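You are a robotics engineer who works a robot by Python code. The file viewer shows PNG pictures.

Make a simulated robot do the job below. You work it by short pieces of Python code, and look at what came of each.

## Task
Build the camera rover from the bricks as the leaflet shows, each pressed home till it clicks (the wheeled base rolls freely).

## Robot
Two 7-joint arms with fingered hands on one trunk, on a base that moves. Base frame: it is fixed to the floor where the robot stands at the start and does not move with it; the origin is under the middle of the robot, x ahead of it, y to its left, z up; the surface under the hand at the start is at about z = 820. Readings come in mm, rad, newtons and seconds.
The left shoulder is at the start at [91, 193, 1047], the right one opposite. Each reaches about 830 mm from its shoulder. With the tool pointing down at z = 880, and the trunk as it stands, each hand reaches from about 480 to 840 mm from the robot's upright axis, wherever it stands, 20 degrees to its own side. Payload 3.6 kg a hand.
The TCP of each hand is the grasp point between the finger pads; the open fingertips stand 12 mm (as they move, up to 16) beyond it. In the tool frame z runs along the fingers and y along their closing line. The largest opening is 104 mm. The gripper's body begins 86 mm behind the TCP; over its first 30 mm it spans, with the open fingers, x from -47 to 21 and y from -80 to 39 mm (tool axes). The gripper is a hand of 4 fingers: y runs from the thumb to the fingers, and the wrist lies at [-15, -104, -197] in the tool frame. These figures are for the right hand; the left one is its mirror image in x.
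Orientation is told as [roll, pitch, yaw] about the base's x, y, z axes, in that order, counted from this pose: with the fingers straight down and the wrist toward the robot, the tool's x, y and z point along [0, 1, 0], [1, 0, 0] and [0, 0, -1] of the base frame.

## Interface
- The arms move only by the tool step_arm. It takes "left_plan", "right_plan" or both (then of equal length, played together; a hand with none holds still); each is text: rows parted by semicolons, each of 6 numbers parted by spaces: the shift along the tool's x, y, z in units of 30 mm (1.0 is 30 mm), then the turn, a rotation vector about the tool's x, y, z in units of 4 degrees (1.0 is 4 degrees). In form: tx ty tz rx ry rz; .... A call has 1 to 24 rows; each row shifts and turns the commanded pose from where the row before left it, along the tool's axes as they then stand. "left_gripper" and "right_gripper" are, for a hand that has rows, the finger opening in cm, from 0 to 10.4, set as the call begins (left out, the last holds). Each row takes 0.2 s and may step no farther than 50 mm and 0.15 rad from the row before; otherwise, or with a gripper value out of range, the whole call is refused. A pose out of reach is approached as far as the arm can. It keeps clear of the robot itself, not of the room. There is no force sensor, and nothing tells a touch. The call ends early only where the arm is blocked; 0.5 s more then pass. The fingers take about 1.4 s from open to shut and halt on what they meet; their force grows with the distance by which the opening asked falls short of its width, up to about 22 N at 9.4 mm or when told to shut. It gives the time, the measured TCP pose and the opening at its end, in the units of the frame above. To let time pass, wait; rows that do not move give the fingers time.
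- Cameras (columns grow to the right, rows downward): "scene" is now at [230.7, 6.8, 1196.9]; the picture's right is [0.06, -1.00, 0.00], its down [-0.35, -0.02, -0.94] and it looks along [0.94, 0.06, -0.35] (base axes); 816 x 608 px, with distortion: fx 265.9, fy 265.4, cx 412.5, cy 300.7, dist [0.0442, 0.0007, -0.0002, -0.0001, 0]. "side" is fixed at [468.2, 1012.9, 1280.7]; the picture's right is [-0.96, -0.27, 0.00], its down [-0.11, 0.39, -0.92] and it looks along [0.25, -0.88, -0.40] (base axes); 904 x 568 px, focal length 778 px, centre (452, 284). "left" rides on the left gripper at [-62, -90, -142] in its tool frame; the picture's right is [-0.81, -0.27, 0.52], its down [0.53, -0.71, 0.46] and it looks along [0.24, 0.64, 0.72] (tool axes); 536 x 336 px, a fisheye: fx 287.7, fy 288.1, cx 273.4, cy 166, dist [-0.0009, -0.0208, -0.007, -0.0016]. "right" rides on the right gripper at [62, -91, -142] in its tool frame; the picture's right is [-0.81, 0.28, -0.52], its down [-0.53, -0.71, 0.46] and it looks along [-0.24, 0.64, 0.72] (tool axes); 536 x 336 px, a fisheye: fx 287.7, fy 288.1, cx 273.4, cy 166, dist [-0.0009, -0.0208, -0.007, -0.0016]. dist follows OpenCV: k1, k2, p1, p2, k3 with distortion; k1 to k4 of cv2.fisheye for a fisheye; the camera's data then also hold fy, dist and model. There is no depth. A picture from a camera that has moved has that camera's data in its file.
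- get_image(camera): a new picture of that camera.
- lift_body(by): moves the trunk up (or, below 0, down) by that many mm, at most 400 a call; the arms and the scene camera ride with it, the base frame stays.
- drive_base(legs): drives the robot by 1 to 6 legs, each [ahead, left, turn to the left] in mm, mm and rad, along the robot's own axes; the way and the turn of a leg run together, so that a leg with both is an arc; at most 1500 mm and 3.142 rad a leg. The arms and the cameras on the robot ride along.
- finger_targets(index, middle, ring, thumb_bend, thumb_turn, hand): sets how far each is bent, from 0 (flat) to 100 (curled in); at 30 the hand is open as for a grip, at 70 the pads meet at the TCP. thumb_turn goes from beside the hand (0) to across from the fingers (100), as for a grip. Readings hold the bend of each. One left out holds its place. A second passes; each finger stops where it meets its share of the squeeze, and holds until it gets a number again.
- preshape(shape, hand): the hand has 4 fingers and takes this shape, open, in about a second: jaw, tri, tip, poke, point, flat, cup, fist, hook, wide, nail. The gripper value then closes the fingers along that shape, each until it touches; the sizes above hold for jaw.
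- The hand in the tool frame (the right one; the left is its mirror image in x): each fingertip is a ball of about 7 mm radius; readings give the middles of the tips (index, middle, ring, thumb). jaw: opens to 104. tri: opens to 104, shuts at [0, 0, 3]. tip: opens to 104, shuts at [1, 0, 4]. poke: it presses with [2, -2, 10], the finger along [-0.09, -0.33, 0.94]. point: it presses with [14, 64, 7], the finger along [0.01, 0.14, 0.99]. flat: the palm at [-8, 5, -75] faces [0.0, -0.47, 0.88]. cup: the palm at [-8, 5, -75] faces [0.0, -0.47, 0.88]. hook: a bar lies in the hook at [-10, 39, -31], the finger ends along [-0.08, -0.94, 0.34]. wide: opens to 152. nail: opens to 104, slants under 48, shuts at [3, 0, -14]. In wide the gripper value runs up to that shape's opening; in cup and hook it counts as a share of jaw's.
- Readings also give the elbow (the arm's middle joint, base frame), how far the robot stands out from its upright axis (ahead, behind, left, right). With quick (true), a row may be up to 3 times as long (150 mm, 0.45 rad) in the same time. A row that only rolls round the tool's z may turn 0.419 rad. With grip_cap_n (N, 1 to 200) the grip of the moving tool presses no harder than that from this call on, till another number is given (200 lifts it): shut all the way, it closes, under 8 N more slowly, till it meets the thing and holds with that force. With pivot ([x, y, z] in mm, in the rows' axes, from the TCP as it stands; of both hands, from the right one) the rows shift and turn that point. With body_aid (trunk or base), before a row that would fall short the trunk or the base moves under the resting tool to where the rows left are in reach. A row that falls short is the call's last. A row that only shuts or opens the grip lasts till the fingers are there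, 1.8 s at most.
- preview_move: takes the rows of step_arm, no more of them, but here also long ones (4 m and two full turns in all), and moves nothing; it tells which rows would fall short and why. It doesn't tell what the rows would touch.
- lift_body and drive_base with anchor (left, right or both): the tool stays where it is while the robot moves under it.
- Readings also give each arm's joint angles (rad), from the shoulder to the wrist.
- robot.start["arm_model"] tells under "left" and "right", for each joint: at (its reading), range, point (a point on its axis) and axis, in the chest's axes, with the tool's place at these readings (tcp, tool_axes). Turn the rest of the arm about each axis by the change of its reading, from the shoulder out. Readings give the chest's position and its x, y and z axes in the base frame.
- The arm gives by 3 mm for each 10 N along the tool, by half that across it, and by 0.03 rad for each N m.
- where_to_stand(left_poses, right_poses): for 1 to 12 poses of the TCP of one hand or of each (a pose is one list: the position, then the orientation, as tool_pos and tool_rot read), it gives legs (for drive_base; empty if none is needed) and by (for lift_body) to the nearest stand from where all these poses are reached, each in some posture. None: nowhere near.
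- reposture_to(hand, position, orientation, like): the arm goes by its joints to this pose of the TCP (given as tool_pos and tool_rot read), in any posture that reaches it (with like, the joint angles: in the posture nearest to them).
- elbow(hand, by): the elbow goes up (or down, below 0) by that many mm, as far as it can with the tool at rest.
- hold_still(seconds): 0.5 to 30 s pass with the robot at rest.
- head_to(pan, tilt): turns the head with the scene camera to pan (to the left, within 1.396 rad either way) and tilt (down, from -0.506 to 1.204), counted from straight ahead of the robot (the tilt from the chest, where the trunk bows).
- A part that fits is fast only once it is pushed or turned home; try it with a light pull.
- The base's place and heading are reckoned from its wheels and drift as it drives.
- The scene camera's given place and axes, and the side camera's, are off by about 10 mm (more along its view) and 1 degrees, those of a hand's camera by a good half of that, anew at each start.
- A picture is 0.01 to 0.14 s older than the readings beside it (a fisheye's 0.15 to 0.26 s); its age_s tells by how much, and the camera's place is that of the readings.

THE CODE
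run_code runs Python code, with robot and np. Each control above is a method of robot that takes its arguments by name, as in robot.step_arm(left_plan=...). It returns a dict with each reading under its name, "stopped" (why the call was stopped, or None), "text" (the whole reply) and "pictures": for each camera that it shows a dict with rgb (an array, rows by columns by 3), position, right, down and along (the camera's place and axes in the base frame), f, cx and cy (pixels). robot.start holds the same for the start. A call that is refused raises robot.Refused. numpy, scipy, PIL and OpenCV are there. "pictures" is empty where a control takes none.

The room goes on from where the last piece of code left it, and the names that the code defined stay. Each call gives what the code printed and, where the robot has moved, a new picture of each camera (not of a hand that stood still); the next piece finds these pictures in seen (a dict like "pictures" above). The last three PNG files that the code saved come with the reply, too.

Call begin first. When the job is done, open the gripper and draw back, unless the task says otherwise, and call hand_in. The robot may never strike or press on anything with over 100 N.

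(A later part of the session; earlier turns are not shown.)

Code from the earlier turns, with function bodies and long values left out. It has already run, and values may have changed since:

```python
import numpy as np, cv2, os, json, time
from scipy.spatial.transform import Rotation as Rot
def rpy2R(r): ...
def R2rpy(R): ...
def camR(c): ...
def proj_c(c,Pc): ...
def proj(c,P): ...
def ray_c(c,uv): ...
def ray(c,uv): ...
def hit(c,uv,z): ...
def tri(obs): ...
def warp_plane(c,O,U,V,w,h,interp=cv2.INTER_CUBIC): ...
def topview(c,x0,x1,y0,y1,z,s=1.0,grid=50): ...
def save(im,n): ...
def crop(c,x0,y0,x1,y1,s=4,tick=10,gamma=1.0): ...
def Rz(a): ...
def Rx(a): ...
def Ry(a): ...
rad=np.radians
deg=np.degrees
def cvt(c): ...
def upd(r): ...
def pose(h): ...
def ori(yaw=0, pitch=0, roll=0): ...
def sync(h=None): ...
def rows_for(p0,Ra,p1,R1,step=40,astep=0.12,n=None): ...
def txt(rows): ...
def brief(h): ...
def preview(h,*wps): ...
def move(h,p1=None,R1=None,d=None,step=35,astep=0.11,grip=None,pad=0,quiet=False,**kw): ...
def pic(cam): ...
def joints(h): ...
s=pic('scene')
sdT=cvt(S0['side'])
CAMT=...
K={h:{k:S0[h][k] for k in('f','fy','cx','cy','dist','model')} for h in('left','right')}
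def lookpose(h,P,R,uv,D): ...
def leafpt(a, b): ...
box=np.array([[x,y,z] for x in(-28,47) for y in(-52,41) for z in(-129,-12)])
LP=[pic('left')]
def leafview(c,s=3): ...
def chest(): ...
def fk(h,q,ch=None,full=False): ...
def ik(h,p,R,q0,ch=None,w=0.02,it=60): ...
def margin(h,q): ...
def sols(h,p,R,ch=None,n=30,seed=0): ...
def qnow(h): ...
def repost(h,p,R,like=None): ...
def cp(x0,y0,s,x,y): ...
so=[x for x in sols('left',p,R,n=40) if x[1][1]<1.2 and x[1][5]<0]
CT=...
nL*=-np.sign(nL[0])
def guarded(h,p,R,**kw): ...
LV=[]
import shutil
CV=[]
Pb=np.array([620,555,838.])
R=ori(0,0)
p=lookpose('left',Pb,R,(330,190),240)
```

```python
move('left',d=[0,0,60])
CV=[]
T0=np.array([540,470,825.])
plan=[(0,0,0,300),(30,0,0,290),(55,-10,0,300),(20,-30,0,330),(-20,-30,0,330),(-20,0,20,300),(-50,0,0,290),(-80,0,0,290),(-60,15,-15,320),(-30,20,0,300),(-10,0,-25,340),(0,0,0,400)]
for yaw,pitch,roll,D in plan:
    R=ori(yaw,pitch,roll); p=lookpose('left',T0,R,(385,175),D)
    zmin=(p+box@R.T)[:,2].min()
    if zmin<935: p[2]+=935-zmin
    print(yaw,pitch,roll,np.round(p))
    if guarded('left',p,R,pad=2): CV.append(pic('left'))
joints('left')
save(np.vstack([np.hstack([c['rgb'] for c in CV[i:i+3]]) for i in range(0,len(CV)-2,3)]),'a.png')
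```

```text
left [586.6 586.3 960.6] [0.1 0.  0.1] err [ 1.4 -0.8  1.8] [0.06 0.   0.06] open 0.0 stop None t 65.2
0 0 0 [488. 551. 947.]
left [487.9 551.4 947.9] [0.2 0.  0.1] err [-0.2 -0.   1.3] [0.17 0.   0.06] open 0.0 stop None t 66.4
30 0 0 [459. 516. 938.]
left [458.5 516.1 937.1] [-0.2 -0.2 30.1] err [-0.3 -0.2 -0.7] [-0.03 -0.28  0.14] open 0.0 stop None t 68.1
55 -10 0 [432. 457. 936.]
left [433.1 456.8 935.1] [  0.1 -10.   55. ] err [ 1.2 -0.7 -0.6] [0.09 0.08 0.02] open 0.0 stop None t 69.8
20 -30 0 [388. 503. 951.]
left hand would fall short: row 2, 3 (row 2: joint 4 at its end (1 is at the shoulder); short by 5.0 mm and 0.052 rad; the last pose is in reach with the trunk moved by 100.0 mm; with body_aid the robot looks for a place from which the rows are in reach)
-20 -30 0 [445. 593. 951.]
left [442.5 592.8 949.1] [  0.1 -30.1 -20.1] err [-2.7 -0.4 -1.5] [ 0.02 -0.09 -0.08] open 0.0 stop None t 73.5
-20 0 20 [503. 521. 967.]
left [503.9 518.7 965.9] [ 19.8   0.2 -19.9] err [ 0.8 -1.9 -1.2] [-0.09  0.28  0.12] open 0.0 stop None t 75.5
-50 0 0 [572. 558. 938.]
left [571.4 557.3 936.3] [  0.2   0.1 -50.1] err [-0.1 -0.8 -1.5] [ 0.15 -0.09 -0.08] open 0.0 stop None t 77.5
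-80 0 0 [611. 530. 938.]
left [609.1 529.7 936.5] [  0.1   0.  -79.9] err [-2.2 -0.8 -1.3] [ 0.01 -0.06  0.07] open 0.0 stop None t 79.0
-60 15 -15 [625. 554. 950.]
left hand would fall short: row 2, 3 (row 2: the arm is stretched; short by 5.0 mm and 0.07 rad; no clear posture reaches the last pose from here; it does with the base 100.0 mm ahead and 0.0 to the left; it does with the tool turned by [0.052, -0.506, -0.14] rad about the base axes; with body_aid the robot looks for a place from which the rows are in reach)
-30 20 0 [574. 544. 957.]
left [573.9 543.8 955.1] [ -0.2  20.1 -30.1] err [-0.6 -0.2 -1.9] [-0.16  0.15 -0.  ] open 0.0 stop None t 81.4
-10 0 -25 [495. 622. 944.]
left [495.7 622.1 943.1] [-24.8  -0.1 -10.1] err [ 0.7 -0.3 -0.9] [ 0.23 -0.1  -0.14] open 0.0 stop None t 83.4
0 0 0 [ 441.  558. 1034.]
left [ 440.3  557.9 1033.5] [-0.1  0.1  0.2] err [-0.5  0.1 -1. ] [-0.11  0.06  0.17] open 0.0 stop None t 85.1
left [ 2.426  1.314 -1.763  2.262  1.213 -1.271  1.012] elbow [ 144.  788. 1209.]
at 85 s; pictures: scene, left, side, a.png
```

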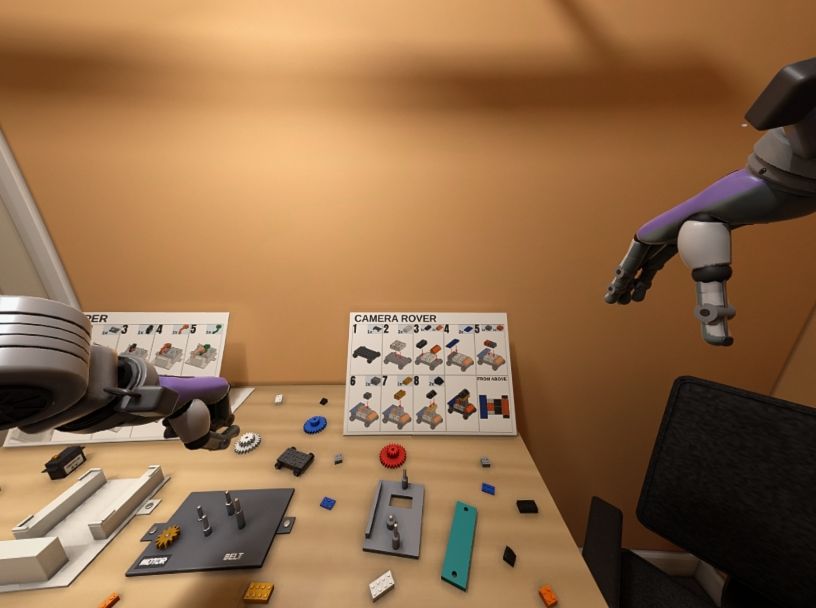

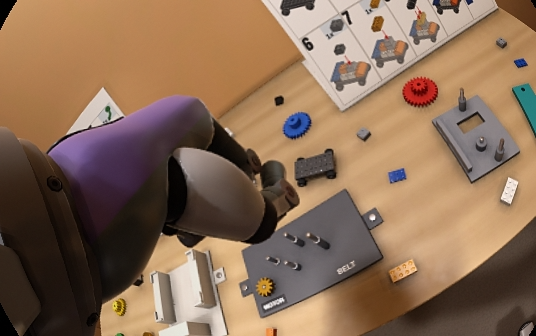

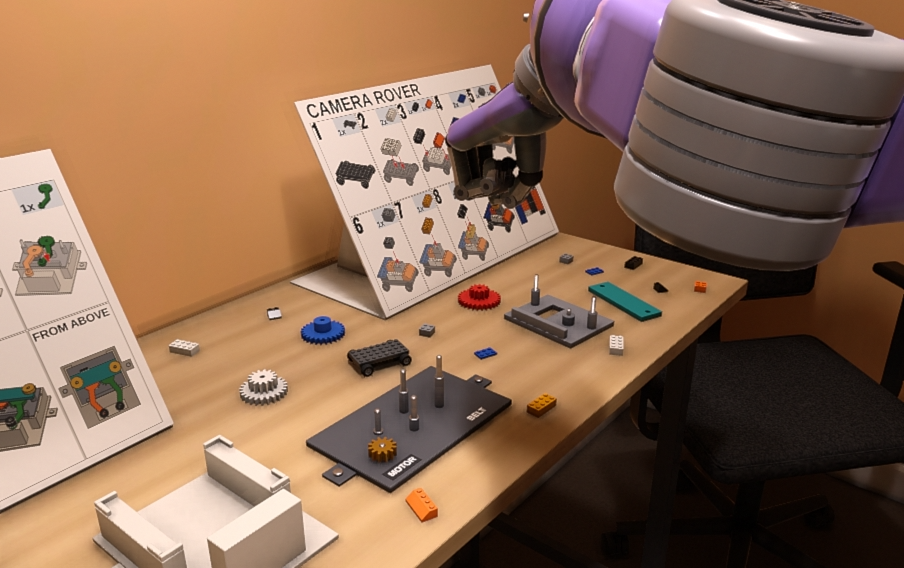

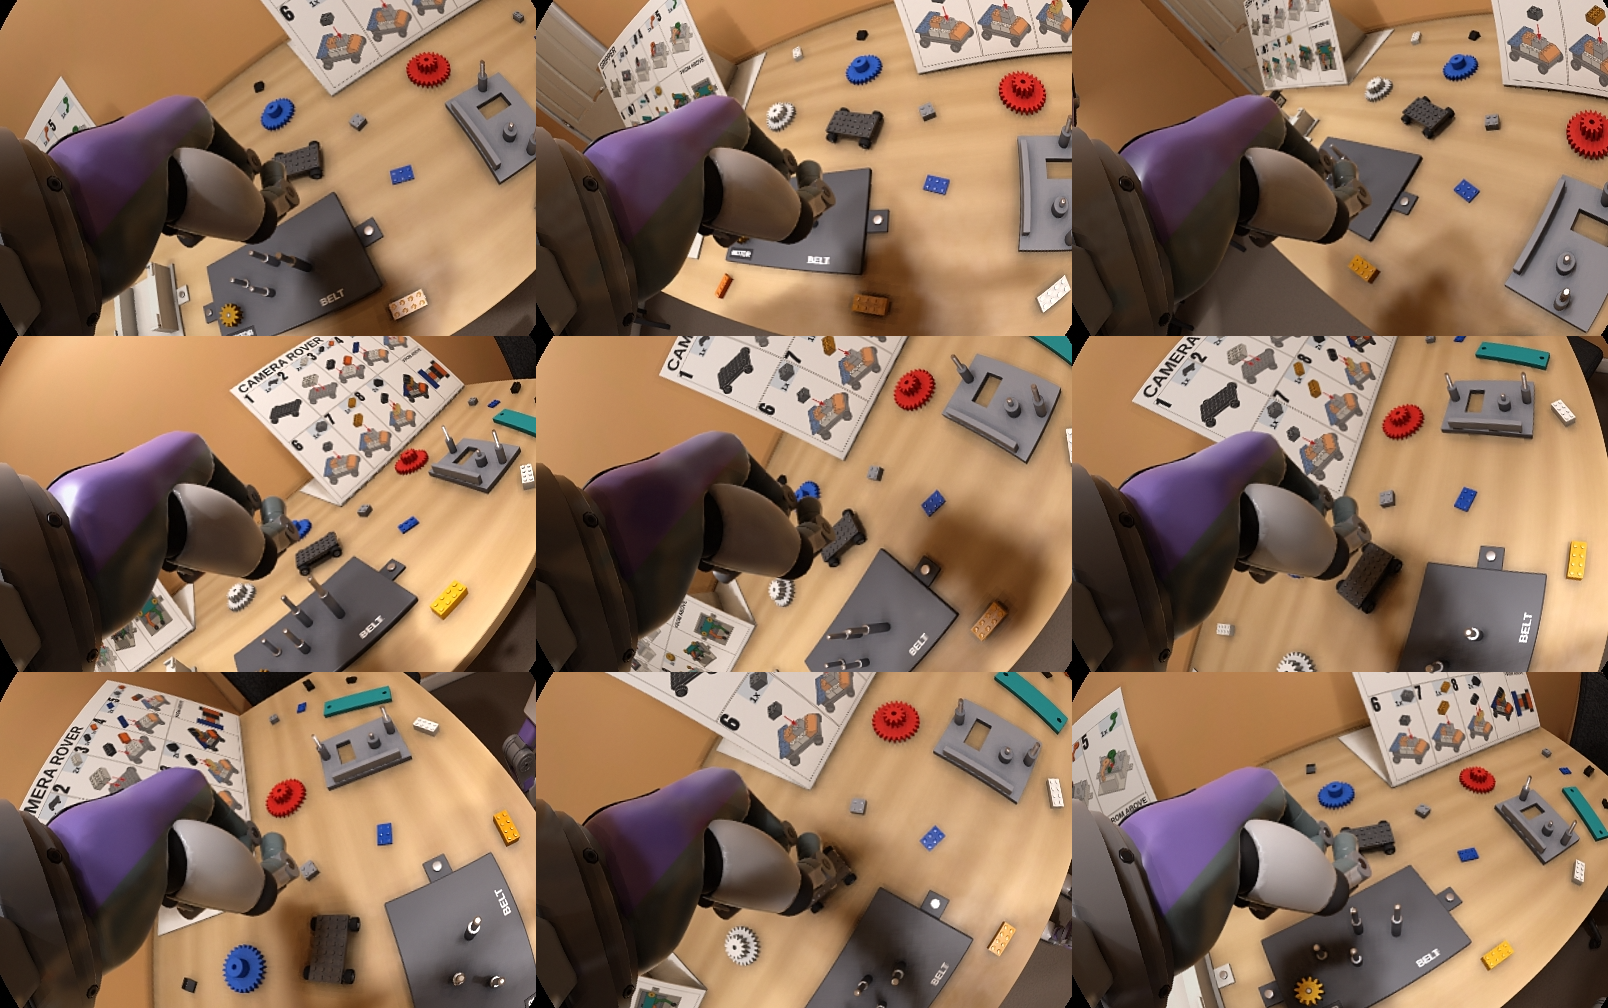

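```python
move('left',[470,700,1050],ori(0,0))
r=upd(robot.preshape(shape='fist',hand='right'))
R=ori(20,-20); p=np.array([500,130,1100.])
so=[x for x in sols('right',p,R,n=40) if x[1][1]<1.3]
for m,q,e in so[:8]: print('  ',round(m,2),q,np.round(e))
guarded('right',p,R); joints('right')
```

```text
left [ 471.   700.1 1048. ] [-0.2  0.1 -0. ] err [ 1.   0.1 -2. ] [-0.23  0.06  0.  ] open 0.0 stop None t 86.6
   0.29 [ 1.402  0.895 -0.462  2.223  0.953 -1.436  0.568] [ 223. -128. 1069.]
   0.29 [ 1.445  0.943 -0.529  2.223  0.972 -1.388  0.602] [ 218. -136. 1082.]
   0.29 [ 1.446  0.945 -0.53   2.223  0.973 -1.387  0.603] [ 218. -137. 1082.]
   0.29 [ 1.664  1.088 -0.823  2.223  1.025 -1.222  0.713] [ 203. -159. 1129.]
   0.29 [ 2.226  1.195 -1.485  2.223 -2.072  0.987 -2.277] [ 183. -172. 1199.]
   0.29 [ 1.434  0.932 -0.512  2.223 -2.173  1.4   -2.547] [ 219. -134. 1079.]
   0.08 [ 1.237  0.265  0.024  2.222  0.597 -1.93   0.077] [271.  25. 973.]
   0.07 [ 1.238  0.25   0.032  2.222  0.586 -1.938  0.063] [272.  29. 972.]
right [ 502.4  130.7 1099.5] [  0.2 -20.1  19.9] err [ 2.4  0.7 -0.5] [ 0.17  0.   -0.  ] open 0.1 stop None t 89.7
right [ 1.74   1.121 -0.946  2.215 -2.119  1.159 -2.398] elbow [ 199. -162. 1148.]
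at 90 s; pictures: scene, right, left, side
```

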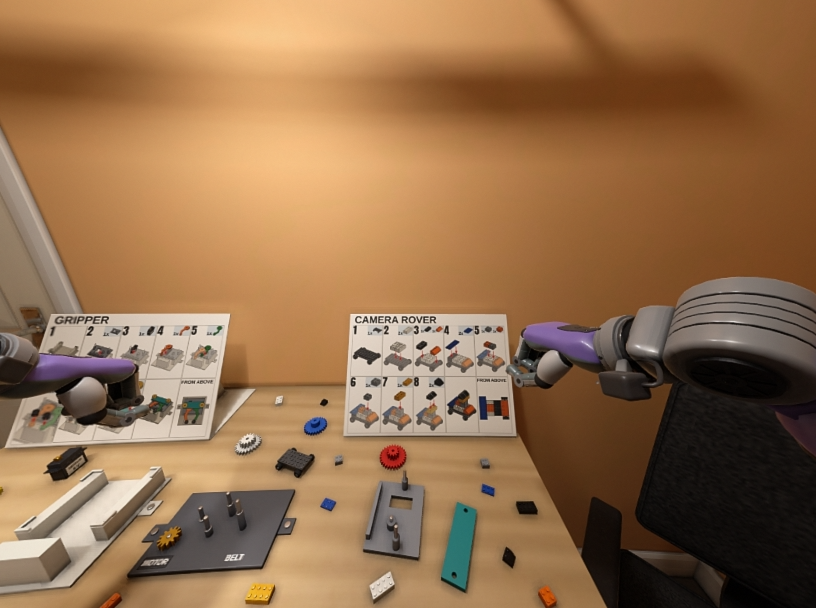

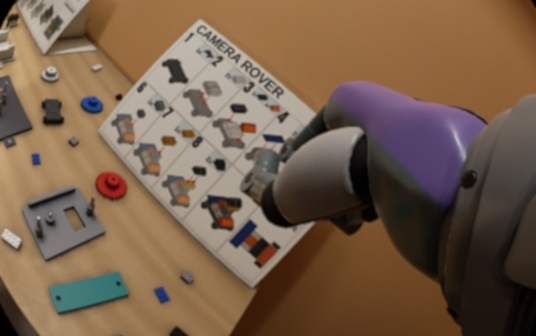

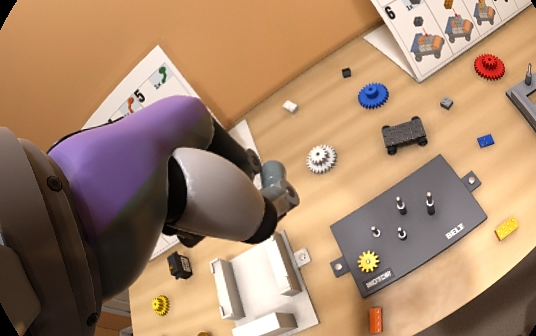

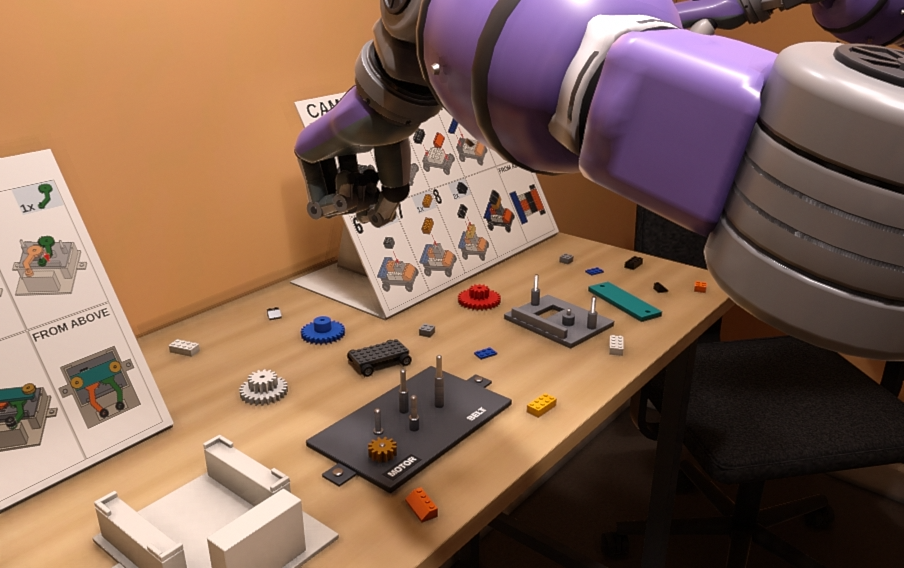

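```python
move('right',[500,130,1150])
try:
    repost('right',[500,130,1150],ori(20,-20),like=[1.8,1.088,-0.823,2.1,1.025,-1.3,0.713])
except robot.Refused as e: print('refused',e)
```

```text
right [ 501.8  128.8 1150.9] [  0.1 -19.9  19.9] err [ 1.8 -1.2  0.9] [ 0.06  0.15 -0.08] open 0.1 stop None t 90.4
right [ 499.8  130.5 1148.7] [  0.  -20.1  19.9] err [-0.2  0.5 -1.3] [ 0.02 -0.05 -0.06] open 0.1 stop None t 94.7
right [ 1.866  1.084 -0.915  2.169  1.136 -1.26   0.71 ] elbow [ 209. -156. 1168.]
at 95 s; pictures: scene, right, side
```

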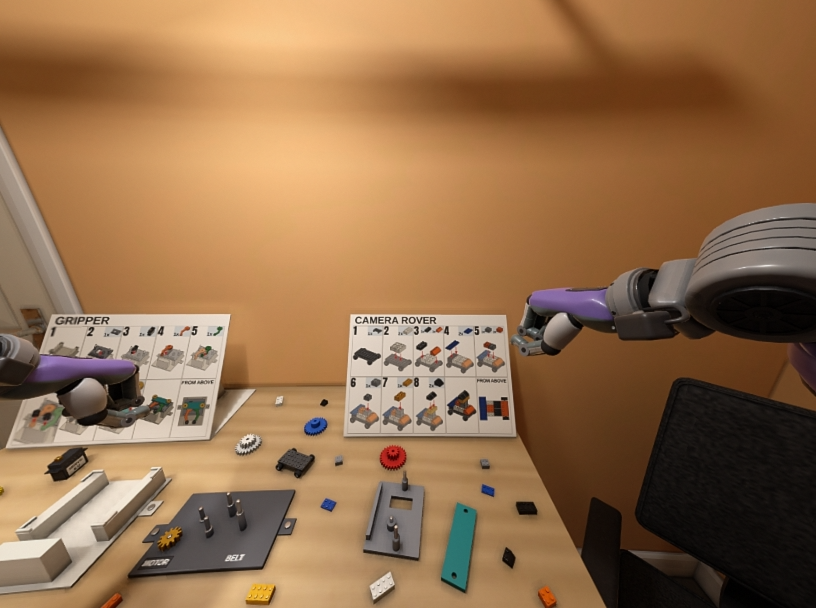

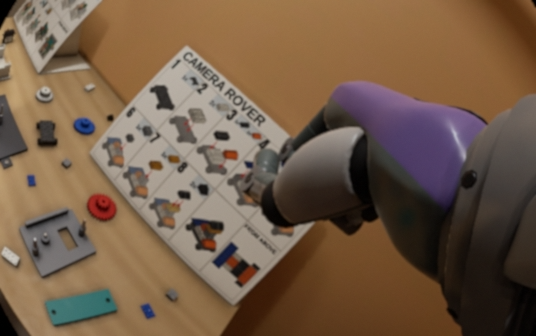

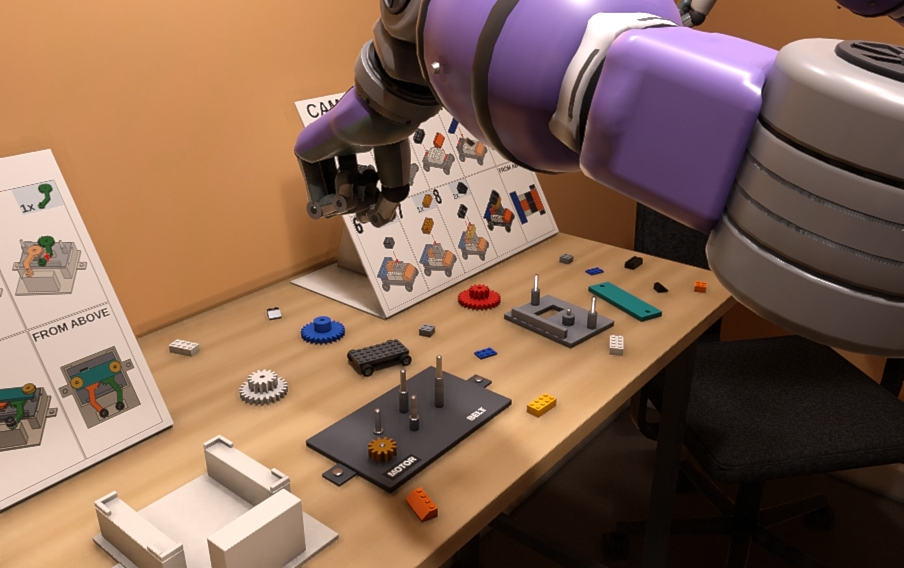

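```python
boxR=box*[-1,1,1]
move('right',[500,200,1000],ori(10,0))
CR=[]
T0=np.array([540,400,825.])
plan=[(0,0,0,300),(-25,0,0,290),(10,-25,0,320),(20,0,-20,300),(50,0,0,290),(80,0,0,290),(60,-20,10,320),(30,15,0,300),(10,0,25,340),(20,0,0,400)]
for yaw,pitch,roll,D in plan:
    R=ori(yaw,pitch,roll); p=lookpose('right',T0,R,(160,175),D)
    zmin=(p+boxR@R.T)[:,2].min()
    if zmin<935: p[2]+=935-zmin
    B=p+boxR@R.T
    print(yaw,pitch,roll,np.round(p),'clear',round(((B-CT['TL'])@nL).min()))
    if guarded('right',p,R,pad=2): CR.append(pic('right'))
joints('right')
for T1 in ([520,130,825],[450,130,825]):
    R=ori(10,0); p=lookpose('right',T1,R,(190,175),270); print(p)
    if guarded('right',p,R,pad=2): CR.append(pic('right'))
import pickle; pickle.dump((CV,CR,LV,LP),open('cal.pkl','wb'))
```

```text
right [ 502.1  199.4 1003.9] [-0.1  0.2  9.9] err [ 2.1 -0.6  3.9] [-0.14  0.15 -0.09] open 0.1 stop None t 96.1
0 0 0 [491. 317. 947.] clear 187
right [490.4 317.  948.1] [-0.1 -0.1 -0.1] err [-0.3  0.3  0.8] [-0.11 -0.06 -0.11] open 0.1 stop None t 97.5
-25 0 0 [465. 344. 938.] clear 201
right [464.4 345.2 938.1] [ -0.2  -0.2 -25. ] err [-0.3  1.1 -0.4] [-0.25 -0.14  0.02] open 0.1 stop None t 98.8
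10 -25 0 [444. 297. 946.] clear 235
right [444.8 297.4 947.1] [ -0.3 -25.   10.2] err [0.8 0.2 1. ] [-0.26 -0.03  0.08] open 0.1 stop None t 100.8
20 0 -20 [506. 349. 968.] clear 186
right [506.6 347.7 969. ] [-20.1   0.1  20.2] err [ 0.5 -1.3  0.6] [-0.09  0.09  0.17] open 0.1 stop None t 102.5
50 0 0 [574. 313. 938.] clear 95
right [576.9 313.9 937.5] [-0.1 -0.1 50. ] err [ 2.4  1.1 -1. ] [ 0.05 -0.12 -0.04] open 0.1 stop None t 104.3
80 0 0 [614. 342. 938.] clear 72
right [614.3 343.3 938.2] [-0.  -0.2 79.8] err [ 0.8  1.6 -0.3] [ 0.23 -0.04 -0.19] open 0.1 stop None t 105.8
60 -20 10 [585. 262. 949.] clear 94
right [583.9 264.1 949.2] [  9.9 -20.1  60.2] err [-0.7  2.2 -0.1] [-0.02 -0.14  0.11] open 0.1 stop None t 107.4
30 15 0 [568. 320. 956.] clear 105
right [567.7 319.8 955.5] [-0.1 15.  30. ] err [-0.1 -0.1 -0.4] [-0.07 -0.09 -0.  ] open 0.1 stop None t 109.5
10 0 25 [498. 246. 944.] clear 158
right [496.8 246.  942.5] [25.1 -0.1 10.1] err [-1.3  0.2 -1.5] [ 0.11 -0.1   0.08] open 0.1 stop None t 111.2
20 0 0 [ 481.  282. 1035.] clear 229
right [ 482.4  282.  1036.5] [-0.2 -0.1 19.7] err [ 1.8 -0.2  1.1] [-0.18 -0.19 -0.29] open 0.1 stop None t 112.7
right [ 2.267  0.611 -1.606  2.014  1.18  -1.274  1.143] elbow [ 311.  -51. 1228.]
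[482.013  65.19  914.022]
right [482.   61.9 913.3] [ 0.1  0.1 10.1] err [-0.1 -3.2 -0.7] [0.04 0.12 0.08] open 0.1 stop None t 114.9
[412.013  65.19  914.022]
right [413.8  62.3 912.8] [ 0.1  0.1 10. ] err [ 1.7 -2.9 -1.2] [ 0.05  0.07 -0.03] open 0.1 stop None t 115.9
at 116 s; pictures: scene, right, side
```

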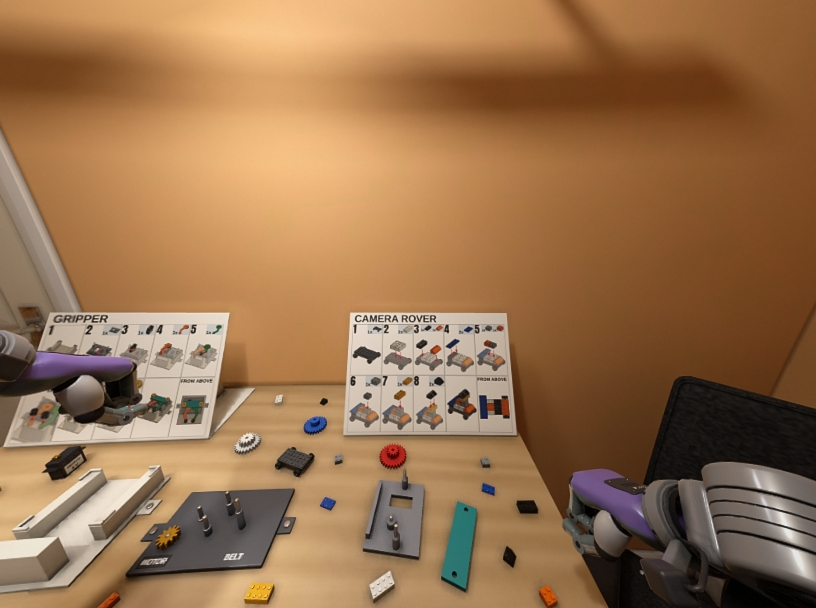

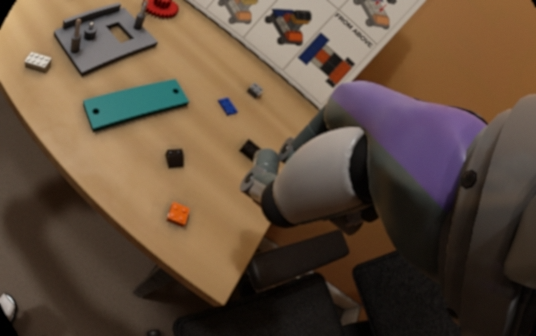

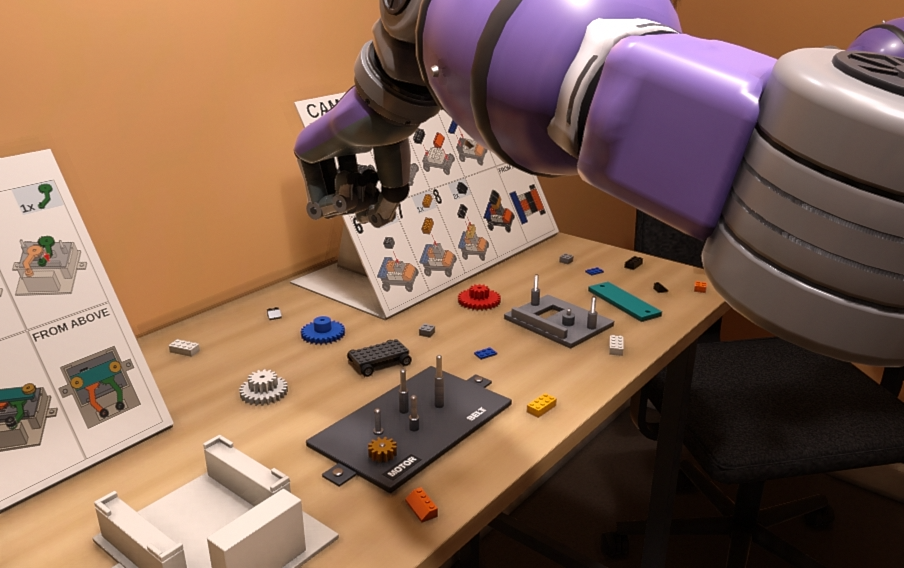

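```python
import time
from scipy.sparse import lil_matrix
views=CV+CR+LV
def handmask(h):
    m=np.full((336,536),255,np.uint8)
    poly=np.array([[0,110],[180,85],[225,100],[265,150],[305,165],[305,220],[270,250],[180,260],[120,336],[0,336]])
    if h=='right': poly=np.array([[536,85],[335,72],[318,105],[280,138],[235,150],[232,205],[275,235],[375,240],[430,336],[536,336]])
    cv2.fillPoly(m,[poly],0); m[:4]=0;m[-4:]=0;m[:,:4]=0;m[:,-4:]=0
    yy,xx=np.mgrid[:336,:536]; m[np.hypot(xx-273,yy-166)>275]=0
    return m
def camfrom(h,p,R,he):
    c=dict(K[h]); M=R@he[1]; c.update(position=p+R@he[0],right=M[:,0],down=M[:,1],along=M[:,2]); return c
sift=cv2.SIFT_create(contrastThreshold=0.02)
Ul=(CT['TR']-CT['TL']); Ul/=np.linalg.norm(Ul); Vl=np.cross(Ul,nL); Vl*=-np.sign(Vl[2])
planes=[(np.array([800,780,828.]),np.array([0,-1/1.5,0]),np.array([-1/1.5,0,0]),1100,660),(CT['TL']-15*Ul-15*Vl,Ul/1.5,Vl/1.5,680,500)]
F=[]
for c in views:
    h=c['name']; cc=camfrom(h,*c['meas'][h],CAMT[h]); fs=[]
    for k,(O,U,V,w,hh) in enumerate(planes):
        cc['rgb']=c['rgb']; im=warp_plane(cc,O,U,V,w,hh); cc['rgb']=handmask(h); mk=warp_plane(cc,O,U,V,w,hh,cv2.INTER_NEAREST)
        if k==0:
            jj,ii=np.meshgrid(np.arange(w),np.arange(hh)); u=O[0]+ii*V[0]; v=O[1]+jj*U[1]; mk[(u>660)&(v<480)]=0
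        mk=cv2.erode(mk,np.ones((11,11),np.uint8))
        g=cv2.GaussianBlur(cv2.cvtColor(im,cv2.COLOR_RGB2GRAY),(0,0),0.8 if h=='left' else 0.3)
        kp,de=sift.detectAndCompute(g,mk)
        if de is None: fs.append(None); continue
        xy=np.array([q.pt for q in kp]); P=O+xy[:,:1]*U+xy[:,1:]*V
        fs.append((xy,de,proj(cc,P),np.array([q.angle for q in kp]),np.array([q.size for q in kp])))
    F.append(fs)
par={}
def find(a):
    while par.setdefault(a,a)!=a: a=par[a]
    return a
for k in range(2):
  for i in range(len(views)):
    for j in range(i):
        A,B=F[i][k],F[j][k]
        if A is None or B is None or len(A[0])<3 or len(B[0])<3: continue
        D=np.sqrt(np.maximum((A[1]**2).sum(1)[:,None]+(B[1]**2).sum(1)[None]-2*A[1]@B[1].T,0))
        near=np.linalg.norm(A[0][:,None]-B[0][None],axis=2)<35
        da=np.abs((A[3][:,None]-B[3][None]+180)%360-180)<20
        D2=np.where(near&da,D,1e9)
        for a in range(len(D)):
            o=np.argsort(D2[a])[:2]
            if D2[a,o[0]]<170 and D2[a,o[0]]<0.7*D2[a,o[1]] and D2[:,o[0]].argmin()==a and A[4][a]<16:
                par[find((i,k,a))]=find((j,k,o[0]))
tr={}
for a in list(par): tr.setdefault(find(a),[]).append(a)
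tracks=[t for t in tr.values() if len(t)>=4 and len({x[0] for x in t})==len(t)]
print(len(tracks),sum(map(len,tracks)),sum(t[0][1]==0 for t in tracks))
print(np.bincount([x[0] for t in tracks for x in t]))
```

```text
669 3998 144
[170 129 106 378 195 296 167 135 249 231 152 162 124 169 123  65  53 152 148 152  47  38 151  69 148 189]
at 116 s; pictures: none, as the robot has not moved
```

```python
obs=[(x[0],ti,F[x[0]][x[1]][2][x[2]]) for ti,t in enumerate(tracks) for x in t]
vi=np.array([o[0] for o in obs]); pi_=np.array([o[1] for o in obs]); uv=np.array([o[2] for o in obs])
cams0=[camfrom(c['name'],*c['meas'][c['name']],CAMT[c['name']]) for c in views]
P0=np.array([tri([(cams0[x[0]],F[x[0]][x[1]][2][x[2]]) for x in t])[0] for t in tracks])
nv=len(views); npt=len(tracks); isR=np.array([c['name']=='right' for c in views]).astype(int)
pm=np.array([c['meas'][c['name']][0] for c in views]); Rm=np.array([c['meas'][c['name']][1] for c in views])
HE0=[CAMT['left'],CAMT['right']]
def unpack(x):
    he=[(HE0[k][0]+x[6*k:6*k+3],HE0[k][1]@Rot.from_rotvec(x[6*k+3:6*k+6]/300).as_matrix()) for k in(0,1)]
    d=x[12:12+6*nv].reshape(nv,6); P=x[12+6*nv:].reshape(-1,3)
    R=Rot.from_rotvec(d[:,3:]/300).as_matrix()@Rm; p=pm+d[:,:3]
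    t=np.array([he[k][0] for k in isR]); Rc=np.array([he[k][1] for k in isR])
    return he,d,P,p+np.einsum('nij,nj->ni',R,t),R@Rc
def reproj(x):
    he,d,P,cp_,cR=unpack(x)
    return proj_c(K['left'],np.einsum('nji,nj->ni',cR[vi],P[pi_]-cp_[vi]))-uv
def solve(x,iters=12):
    import scipy.sparse as sp, scipy.sparse.linalg as sl
    n=len(x); pw=np.r_[np.tile([1/5]*3+[1/3.]*3,2),np.tile([1/0.7]*3+[1/0.4]*3,nv),np.zeros(3*npt)+1e-3]
    xp=np.r_[np.zeros(12+6*nv),P0.ravel()]
    for it in range(iters):
        r=reproj(x); e=np.linalg.norm(r,axis=1); sc_=max(0.4,4*0.6**it); w=1/(1+(e/sc_)**2)/0.35**2
        rows=[];cols=[];vals=[]
        for grp,base,dim in[(0,6*isR[vi],6),(1,12+6*vi,6),(2,12+6*nv+3*pi_,3)]:
            for k in range(dim):
                dx=np.zeros(n)
                if grp==0: dx[[k,6+k]]=1e-3
                elif grp==1: dx[12+k:12+6*nv:6]=1e-3
                else: dx[12+6*nv+k::3]=1e-3
                Jk=(reproj(x+dx)-r)/1e-3
                for a in(0,1): rows.append(2*np.arange(len(r))+a); cols.append(base+k); vals.append(Jk[:,a])
        J=sp.csr_matrix((np.concatenate(vals),(np.concatenate(rows),np.concatenate(cols))),shape=(2*len(r),n))
        W=sp.diags(np.repeat(w,2)); H=(J.T@W@J+sp.diags(pw**2)).tocsc()
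        x=x-sl.spsolve(H,J.T@(W@r.ravel())+pw**2*(x-xp))
    cov=sl.splu(H).solve(np.eye(n,12))[:12]
    return x,np.sqrt(np.diag(cov))
x=np.r_[np.zeros(12+6*nv),P0.ravel()]
print(np.median(np.linalg.norm(reproj(x),axis=1)))
x,sig=solve(x); he,d,P,_,_=unpack(x)
print(np.median(np.linalg.norm(reproj(x),axis=1)),x[:12],sig); print(d.std(0)); print(d.round(1))
HE={'left':he[0],'right':he[1]}; pickle.dump(HE,open('he.pkl','wb')); print(HE)
tz=np.array([t[0][1]==0 for t in tracks]); print(np.sort(P[tz,2]).round(1))
```

```text
1.3090213813244644
0.19837553497010985 [-1.799 -2.367 -3.185  1.048  0.361  0.959 -4.477 -5.202 -3.133  2.12   1.851  0.119] [0.362 0.351 0.56  0.214 0.243 0.227 0.415 0.407 0.579 0.248 0.236 0.25 ]
[0.688 0.591 0.66  0.229 0.303 0.353]
[[-0.8  0.  -0.3 -0.1 -0.1  0.2]
 [ 0.1 -0.2 -0.2 -0.3  0.2  0.1]
 [ 0.2  0.8  0.5 -0.3 -0.3  0.6]
 [ 1.7  0.6  0.4  0.3  0.3 -0.2]
 [-1.   0.6 -0.7  0.1  0.   0.5]
 [-0.3 -0.4 -0.6 -0.2  0.  -0.3]
 [ 0.2 -0.   0.7 -0.3 -0.5 -0.6]
 [-0.4 -0.2  1.2 -0.1  0.1  0.1]
 [-1.   0.1  0.4 -0.3 -0.4 -0. ]
 [ 0.5 -0.6  0.2 -0.2 -0.1 -0.4]
 [ 0.5 -0.1 -0.4 -0.4  0.6  0.1]
 [ 0.7 -0.5  0.8  0.2 -0.2 -0.6]
 [-0.7 -0.9 -0.3  0.2  0.  -0.2]
 [-0.1  1.4 -0.2  0.1 -0.2 -0.3]
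 [ 0.4 -0.5 -0.   0.  -0.2  0.5]
 [-0.1  0.  -0.2  0.2  0.   0.6]
 [-0.3 -0.7 -0.   0.2 -0.  -0.2]
 [ 0.6  0.7 -0.9 -0.2  0.7  0. ]
 [ 0.5 -0.6 -0.  -0.1 -0.4 -0.6]
 [-0.7 -0.7 -0.2 -0.1  0.3 -0.1]
 [-0.3 -0.1 -1.   0.1  0.4  0. ]
 [-0.5  1.   1.  -0.  -0.5  0.5]
 [ 1.5  0.  -1.1  0.5  0.2  0.1]
 [-0.9 -0.7 -0.8  0.2  0.   0.3]
 [ 0.3  0.6  1.1 -0.  -0.3 -0.1]
 [-0.3  0.5  0.7 -0.3  0.2  0.2]]
{'left': (array([ -63.799,  -92.367, -145.185]), array([[-0.808,  0.537,  0.241],
       [-0.277, -0.708,  0.649],
       [ 0.519,  0.458,  0.721]])), 'right': (array([  57.523,  -96.202, -145.133]), array([[-0.809, -0.535, -0.244],
       [ 0.271, -0.708,  0.652],
       [-0.522,  0.461,  0.718]]))}
[808.2 811.  811.4 811.5 818.3 818.9 818.9 819.1 819.3 819.6 819.6 819.6 819.7 819.7 819.7 819.8 819.9 820.  820.  820.2 820.2 820.2 820.2 820.3 820.5 820.5
 820.5 820.6 820.9 821.1 821.3 821.3 821.3 821.4 821.4 821.7 821.7 821.7 821.8 821.8 821.9 821.9 822.  822.  822.2 822.2 822.6 822.6 822.6 822.8 822.9 823.1
 823.2 823.5 823.5 823.8 823.9 824.  824.1 824.1 824.2 824.4 824.7 825.  825.1 825.3 825.4 825.5 825.6 825.9 826.  826.5 826.6 826.6 826.7 826.7 826.7 826.8
 826.8 826.8 827.1 827.1 827.2 827.2 827.2 827.2 827.3 827.3 827.4 827.4 827.5 827.7 827.8 827.9 827.9 827.9 828.  828.  828.  828.  828.  828.1 828.1 828.1
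 828.2 828.2 828.2 828.2 828.2 828.2 828.5 828.5 828.6 829.3 829.3 829.4 829.4 829.5 831.  831.2 831.8 832.1 832.2 832.9 833.4 833.8 834.  834.3 834.6 834.8
 835.3 835.7 837.6 838.6 840.3 840.5 840.7 840.9 841.2 841.4 841.4 842.3 843.1 843.9]
at 116 s; pictures: none, as the robot has not moved
```

```python
lib4=r'''
from scipy import ndimage as ndi
SH=1.7; SR=2.4
def prism(prof,y0,y1):
    # prof: CCW list of (x,z) seen from -y ; returns faces (verts,normal)
    fs=[]; n=len(prof)
    fs.append((np.array([[x,y0,z] for x,z in prof]),np.array([0,-1.,0])))
    fs.append((np.array([[x,y1,z] for x,z in prof]),np.array([0,1.,0])))
    for i in range(n):
        (xa,za),(xb,zb)=prof[i],prof[(i+1)%n]; nn=np.array([zb-za,0,-(xb-xa)]); nn=nn/np.linalg.norm(nn)
        fs.append((np.array([[xa,y0,za],[xb,y0,zb],[xb,y1,zb],[xa,y1,za]]),nn))
    return fs
class Mesh:
    def __init__(s,faces,studs=(),cls=None,name=''):
        s.faces=faces; s.studs=np.array(studs,float).reshape(-1,3); s.cls=cls or list(range(len(faces))); s.name=name
        s.nb=max(s.cls)+1; s.top=[s.cls[i] for i,f in enumerate(faces) if f[1][2]>0.99]; s.nc=s.nb+(6 if len(s.studs) else 0)
        s.V=np.vstack([f[0] for f in faces])
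def brick(nx,ny,h=9.6):
    a=nx*4-0.1;b=ny*4-0.1
    return Mesh(prism([(-a,0),(a,0),(a,h),(-a,h)],-b,b),[(8*i-4*(nx-1),8*j-4*(ny-1),h) for i in range(nx) for j in range(ny)])
def slope(ny,lip=1.7):
    a=7.9;b=ny*4-0.1;h=9.6
    return Mesh(prism([(-a,0),(a,0),(a,lip),(0,h),(-a,h)],-b,b),[(-4,8*j-4*(ny-1),h) for j in range(ny)])
def wheel(r,w):
    n=20; an=np.arange(n)*2*np.pi/n
    return Mesh(prism([(r*np.cos(a),r*np.sin(a)) for a in an],-w/2,w/2),cls=[0,0]+[1]*n)
def T(R=None,t=(0,0,0)):
    M=np.eye(4); M[:3,3]=t
    if R is not None: M[:3,:3]=R
    return M
def Tinv(M): return T(M[:3,:3].T,-M[:3,:3].T@M[:3,3])
def Txy(x,y,z,yaw=0): return T(Rz(rad(yaw)),(x,y,z))
def app(M,P): return np.atleast_2d(P)@M[:3,:3].T+M[:3,3]
def show(M): return np.r_[M[:3,3],deg(Rot.from_matrix(M[:3,:3]).as_euler('xyz'))].round(2)
_an=np.arange(13)*2*np.pi/12+np.pi/12*0; _circ=np.stack([np.cos(_an),np.sin(_an),0*_an],1)
_nrm=np.stack([np.cos(_an[:-1]+np.pi/12),np.sin(_an[:-1]+np.pi/12),0*_an[:-1]],1)
def part_polys(mesh,Mc):
    # Mc: part->camera. returns list of (pts_cam, normal_cam, class)
    o=Tinv(Mc)[:3,3]; out=[]
    for (v,n),k in zip(mesh.faces,mesh.cls):
        if (o-v[0])@n>0: out.append((v,n,k))
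    if len(mesh.studs):
        az=np.arctan2(o[1],o[0]); C=_circ@Rz(az).T*SR*1.02; N=_nrm@Rz(az).T; up=np.array([0,0,SH]); ez=np.array([0,0,1.])
        for c in mesh.studs[np.argsort(-np.linalg.norm(mesh.studs-o,axis=1))]:
            for i,k in((8,0),(9,0),(10,1),(11,2),(0,2),(1,3),(2,4),(3,4)):
                if (o-c-C[i])@N[i]>0: out.append((np.array([c+C[i],c+C[i+1],c+C[i+1]+up,c+C[i]+up]),N[i],mesh.nb+1+k))
            out.append((c+up+C[:12],ez,mesh.nb))
    return out
class View:
    def __init__(s,c,cam,objs,fingers=(),pad=9,extra=None,S=4):
        s.c=c; s.cam=cam; s.objs=objs; s.fingers=fingers; s.pad=pad; s.roi=None; s.S=S; s.extra=extra
        s.psf={'left':0.45,'right':0.95}.get(c['name'],0.5); s.wt=1.0
def chain(N,ch):
    M=np.eye(4)
    for n in ch: M=M@(N[n]['T'] if isinstance(n,str) else n)
    return M
def setroi(v,N):
    Ci=Tinv(chain(N,v.cam)); uv=np.vstack([proj_c(v.c,app(Ci@chain(N,ch)@L,m.V)) for ch,parts in v.objs for m,L in parts])
    H,W=v.c['rgb'].shape[:2]
    x0,y0=np.maximum(np.floor(uv.min(0))-v.pad,0).astype(int); x1,y1=np.minimum(np.ceil(uv.max(0))+v.pad,[W,H]).astype(int)
    v.roi=(x0,y0,x1,y1); S=v.S
    if x1-x0<8 or y1-y0<8: v.roi=None; return
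    jj,ii=np.meshgrid(np.arange(x0,x1),np.arange(y0,y1)); v.rays=ray_c(v.c,np.stack([jj.ravel(),ii.ravel()],1)).reshape(y1-y0,x1-x0,3).astype(np.float32)
    v.raysS=cv2.resize(v.rays,None,fx=S,fy=S,interpolation=cv2.INTER_LINEAR)
    v.I=v.c['rgb'][y0:y1,x0:x1].astype(np.float32)
def render(v,N):
    x0,y0,x1,y1=v.roi; S=v.S; h,w=y1-y0,x1-x0; Ci=Tinv(chain(N,v.cam))
    Z=np.full((h*S,w*S),1e4,np.float32); Lb=np.zeros((h*S,w*S),np.int32); Ob=np.full((h*S,w*S),-1,np.int8); nc=1
    for oi,(ch,parts) in enumerate(v.objs):
        Mo=Ci@chain(N,ch)
        for m,L in parts:
            Mc=Mo@L; ps=part_polys(m,Mc); base=nc; nc+=m.nc
            Pc=app(Mc,np.vstack([p[0] for p in ps])); uv=(proj_c(v.c,Pc)-[x0-0.5,y0-0.5])*S-0.5
            a0,b0=np.maximum(np.floor(uv.min(0))-1,0).astype(int); a1,b1=np.minimum(np.ceil(uv.max(0))+2,[w*S,h*S]).astype(int)
            if a1<=a0 or b1<=b0: continue
            # draw at 2x finer and subsample to keep the fill's edge bias small
            im=np.zeros(((b1-b0)*3,(a1-a0)*3),np.uint16); q=np.round(((uv-[a0,b0])*3+1)*16).astype(np.int32); i=0
            pl=np.zeros((len(ps)+1,4),np.float32); pl[0]=[0,0,1,1e5]; cl=np.zeros(len(ps)+1,np.int32)
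            for j,(vv,n,k) in enumerate(ps):
                cv2.fillConvexPoly(im,q[i:i+len(vv)],j+1,8,4); nn=Mc[:3,:3]@n; pl[j+1,:3]=nn; pl[j+1,3]=nn@Pc[i]; cl[j+1]=base+k; i+=len(vv)
            im=im[1::3,1::3]; pp=pl[im]; den=(pp[...,:3]*v.raysS[b0:b1,a0:a1]).sum(-1); d=pp[...,3]/np.where(np.abs(den)<1e-4,-1e-4,den)
            dd=np.linalg.norm(Pc,axis=1); d=np.clip(d,dd.min()-1,dd.max()+1)
            ok=(im>0)&(d<Z[b0:b1,a0:a1]); Z[b0:b1,a0:a1][ok]=d[ok]; Lb[b0:b1,a0:a1][ok]=cl[im][ok]; Ob[b0:b1,a0:a1][ok]=oi
    idx=((np.arange(h*S)//S)[:,None]*w+(np.arange(w*S)//S)[None])
    used=np.flatnonzero(np.bincount(Lb.ravel(),minlength=nc)); mp=np.zeros(nc,np.int32); mp[used]=np.arange(len(used)); n=len(used)
    cov=np.bincount((idx*n+mp[Lb]).ravel(),minlength=h*w*n).reshape(h,w,n).astype(np.float32)/S/S
    z=Z[S//2::S,S//2::S]; ob=Ob[S//2::S,S//2::S]
    zs=np.stack([ndi.minimum_filter(np.where(ob==oi,z,1e4),5) for oi in range(len(v.objs))]); own=zs.argmin(0); zo=zs.min(0)
    zo=np.where(ob==own,z,zo)
    fm=np.zeros((h,w),bool)
    for ch,balls in v.fingers:
        Pc=app(Ci@chain(N,ch),balls[:,:3])
        for p,r in zip(Pc,balls[:,3]):
            t=v.rays@p; d2=p@p-t*t; fm|=(d2<r*r)&(t-np.sqrt(np.maximum(r*r-d2,0))<z+1)
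    v.cov,v.own,v.zo,v.fm,v.ob,v.Lb=cov,own,zo,fm,ob,Lb
def gb(a,s): return cv2.GaussianBlur(a,(0,0),s,borderType=cv2.BORDER_REPLICATE) if s>0 else a
def shade(v,blur):
    h,w,n=v.cov.shape; B=gb(v.cov,np.hypot(v.psf,blur)).reshape(h*w,n); I=gb(v.I,blur)
    near=ndi.binary_dilation(v.ob>=0,iterations=int(4+blur)); bad=ndi.binary_dilation(v.fm,iterations=int(1+blur)) 
    if v.extra is not None: x0,y0,x1,y1=v.roi; bad|=v.extra[y0:y1,x0:x1]
    w0=(near&~bad).astype(np.float32); W=w0.copy(); G=np.ones((h,w,3),np.float32)
    for k in range(3):
        ww=W.reshape(-1,1); Y=(I/G).reshape(-1,3); mean=(Y*ww).sum(0)/(ww.sum()+1e-6)
        col=np.linalg.solve((B*ww).T@B+0.01*np.eye(n),(B*ww).T@Y+0.01*mean); col=np.clip(col,2,290)
        M=(B@col).reshape(h,w,3).astype(np.float32); s=4+blur
        g=(gb(W*(I*M).sum(-1),s)+30)/(gb(W*(M*M).sum(-1),s)+30); G=np.clip(g,0.3,2.5)[...,None]*np.ones(3,np.float32)
        r=I-M*G; e=np.sqrt((r*r).mean(-1)); gm=np.sqrt((np.gradient(M*G,axis=0)**2+np.gradient(M*G,axis=1)**2).mean(-1))
        sc=7+0.6*gb(gm.astype(np.float32),1.0); W=w0/(1+(gb(e,0.7)/sc)**2)
    v.M,v.G,v.r,v.W,v.w0=M,G,r,W,w0; v.sc=sc
    v.cost=float((w0*np.log1p((e/8)**2)).sum()/max(w0.sum(),1))
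def node(Tm,st=None,sr=None):
    # st: sigma mm (3), sr: sigma deg (3), in the parent's axes
    d={'T':Tm.copy(),'T0':Tm.copy(),'free':st is not None}
    if st is not None: d['sig']=np.r_[np.ones(3)*st,rad(np.ones(3)*sr)]
    return d
def fit(N,views,sched=(2,2,1.2,1.2,0.6,0.6,0.3,0.3,0.3),verbose=False,sigpx=14):
    names=[k for k in N if N[k]['free']]; ix={k:6*i for i,k in enumerate(names)}; n=6*len(names)
    for v in views: setroi(v,N)
    views=[v for v in views if v.roi]
    for blur in sched:
        H=np.zeros((n,n)); g=np.zeros(n)
        for v in views:
            render(v,N); shade(v,blur); C=chain(N,v.cam)
            gy=np.gradient(v.M,axis=0)*v.G; gx=np.gradient(v.M,axis=1)*v.G
            for oi,(ch,parts) in enumerate(v.objs):
                m=(v.own==oi)&(v.zo<5e3)&(v.W>0.01)
                if m.sum()<10: continue
                Pc=v.rays[m].astype(float)*v.zo[m][:,None]; u0=proj_c(v.c,Pc)
                Jp=np.stack([(proj_c(v.c,Pc+0.01*C[k,:3])-u0)/0.01 for k in range(3)],2) # d uv / d world
                A=-(gx[m][:,:,None]*Jp[:,None,0,:]+gy[m][:,:,None]*Jp[:,None,1,:]) # n,3ch,3
                Pw=app(C,Pc); cols=[];Js=[]
                for sgn,cc,other in((1,ch,v.cam),(-1,v.cam,ch)):
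                    for i,k in enumerate(cc):
                        if not isinstance(k,str) or k not in ix or any(isinstance(o,str) and o==k for o in other): continue
                        Pp=chain(N,cc[:i])[:3,:3]; o=chain(N,cc[:i+1])[:3,3]
                        Js.append(sgn*np.concatenate([A@Pp,np.cross((Pw-o)[:,None,:],A)@Pp],2)); cols+=list(range(ix[k],ix[k]+6))
                if not Js: continue
                J=np.concatenate(Js,2).reshape(-1,len(cols)); ww=np.repeat(v.W[m]/(v.sc[m]/7),3)*v.wt/sigpx**2/3
                H[np.ix_(cols,cols)]+=(J*ww[:,None]).T@J; g[cols]+=(J*ww[:,None]).T@v.r[m].ravel()
        for k in names:
            d=N[k]; e=np.r_[d['T0'][:3,3]-d['T'][:3,3],Rot.from_matrix(d['T0'][:3,:3]@d['T'][:3,:3].T).as_rotvec()]; i=ix[k]
            H[i:i+6,i:i+6]+=np.diag(1/d['sig']**2); g[i:i+6]+=e/d['sig']**2
        dx=np.linalg.solve(H,g)
        for k in names:
            d=dx[ix[k]:ix[k]+6]; N[k]['T']=T(Rot.from_rotvec(d[3:]).as_matrix()@N[k]['T'][:3,:3],N[k]['T'][:3,3]+d[:3])
        if verbose: print(blur,[round(v.cost,3) for v in views],np.abs(dx.reshape(-1,6)[:,:3]).max().round(3))
    cov=np.linalg.inv(H)
    for k in names:
        s=np.sqrt(np.diag(cov)[ix[k]:ix[k]+6]); N[k]['sd']=np.r_[s[:3],deg(s[3:])]
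    for v in views: render(v,N); shade(v,sched[-1])
    return np.mean([v.cost for v in views])
def overlay(v,N,s=6,gamma=0.7,model=False,size=None):
    if size: s=size/max(v.roi[2]-v.roi[0],v.roi[3]-v.roi[1])
    x0,y0,x1,y1=v.roi; im=crop(v.c,x0-0.5,y0-0.5,x1-0.5,y1-0.5,s,0,gamma); raw=im.copy(); Ci=Tinv(chain(N,v.cam)); hh,ww=im.shape[:2]
    Z=np.where(v.ob>=0,v.zo,1e4)
    for oi,(ch,parts) in enumerate(v.objs):
        for m,L in parts:
            Mc=Ci@chain(N,ch)@L
            for vv,n,k in part_polys(m,Mc):
                if k>m.nb or (len(m.faces)>12 and k==1): continue
                P=[]
                for a,b in zip(vv,np.roll(vv,-1,0)):
                    nn=max(1,int(np.linalg.norm(b-a)/1.0)); P+=[a+(b-a)*t/nn for t in range(nn)]
                Pc=app(Mc,np.array(P)); uv=proj_c(v.c,Pc)-[x0,y0]; ij=np.clip(np.round(uv).astype(int),0,[x1-x0-1,y1-y0-1])
                vis=(np.linalg.norm(Pc,axis=1)<ndi.maximum_filter(Z,2)[ij[:,1],ij[:,0]]+1.5)
                for (a,b),f in zip(uv[vis],v.fm[ij[vis,1],ij[vis,0]]):
                    cv2.circle(im,(int(round((a+0.5)*s)),int(round((b+0.5)*s))),1,(255,0,255) if f else [(0,255,0),(0,255,255),(255,255,0)][oi%3],-1)
    if model:
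        mm=np.clip(v.M*v.G,0,255)*(0.4+0.6*v.w0[...,None]); mm=(255*(mm/255)**gamma).astype(np.uint8)
        return np.hstack([im,cv2.resize(mm,(ww,hh),interpolation=cv2.INTER_CUBIC)])
    return im
def tile(ims,cols):
    h=max(i.shape[0] for i in ims); w=max(i.shape[1] for i in ims); rows=(len(ims)+cols-1)//cols
    o=np.zeros((rows*h,cols*w,3),np.uint8)
    for k,i in enumerate(ims): o[k//cols*h:k//cols*h+i.shape[0],k%cols*w:k%cols*w+i.shape[1]]=i
    return o
def HET(h): return T(HE[h][1],HE[h][0])
def toolT(c,h=None):
    p,R=c['meas'][h or c['name']]; return T(R,p)
def cal(c):
    if c['name'] not in HE: return c
    M=toolT(c)@HET(c['name']); d=dict(c); d.update(position=M[:3,3],right=M[:3,0],down=M[:3,1],along=M[:3,2]); return d
'''
open('lib4.py','w').write(lib4); exec(lib4)
# store BA-refined tool poses
he,d,P,cp_,cR=unpack(x)
for i,c in enumerate(views):
    c['meas'][c['name']]=(pm[i]+d[i,:3],Rot.from_rotvec(d[i,3:]/300).as_matrix()@Rm[i])
save(topview(cal(CV[-1]),350,880,280,780,826,2,50),'a.png')
save(topview(cal(CR[-2]),350,700,0,400,826,2.5,50),'b.png')
```

```text
at 116 s; pictures: a.png, b.png
```

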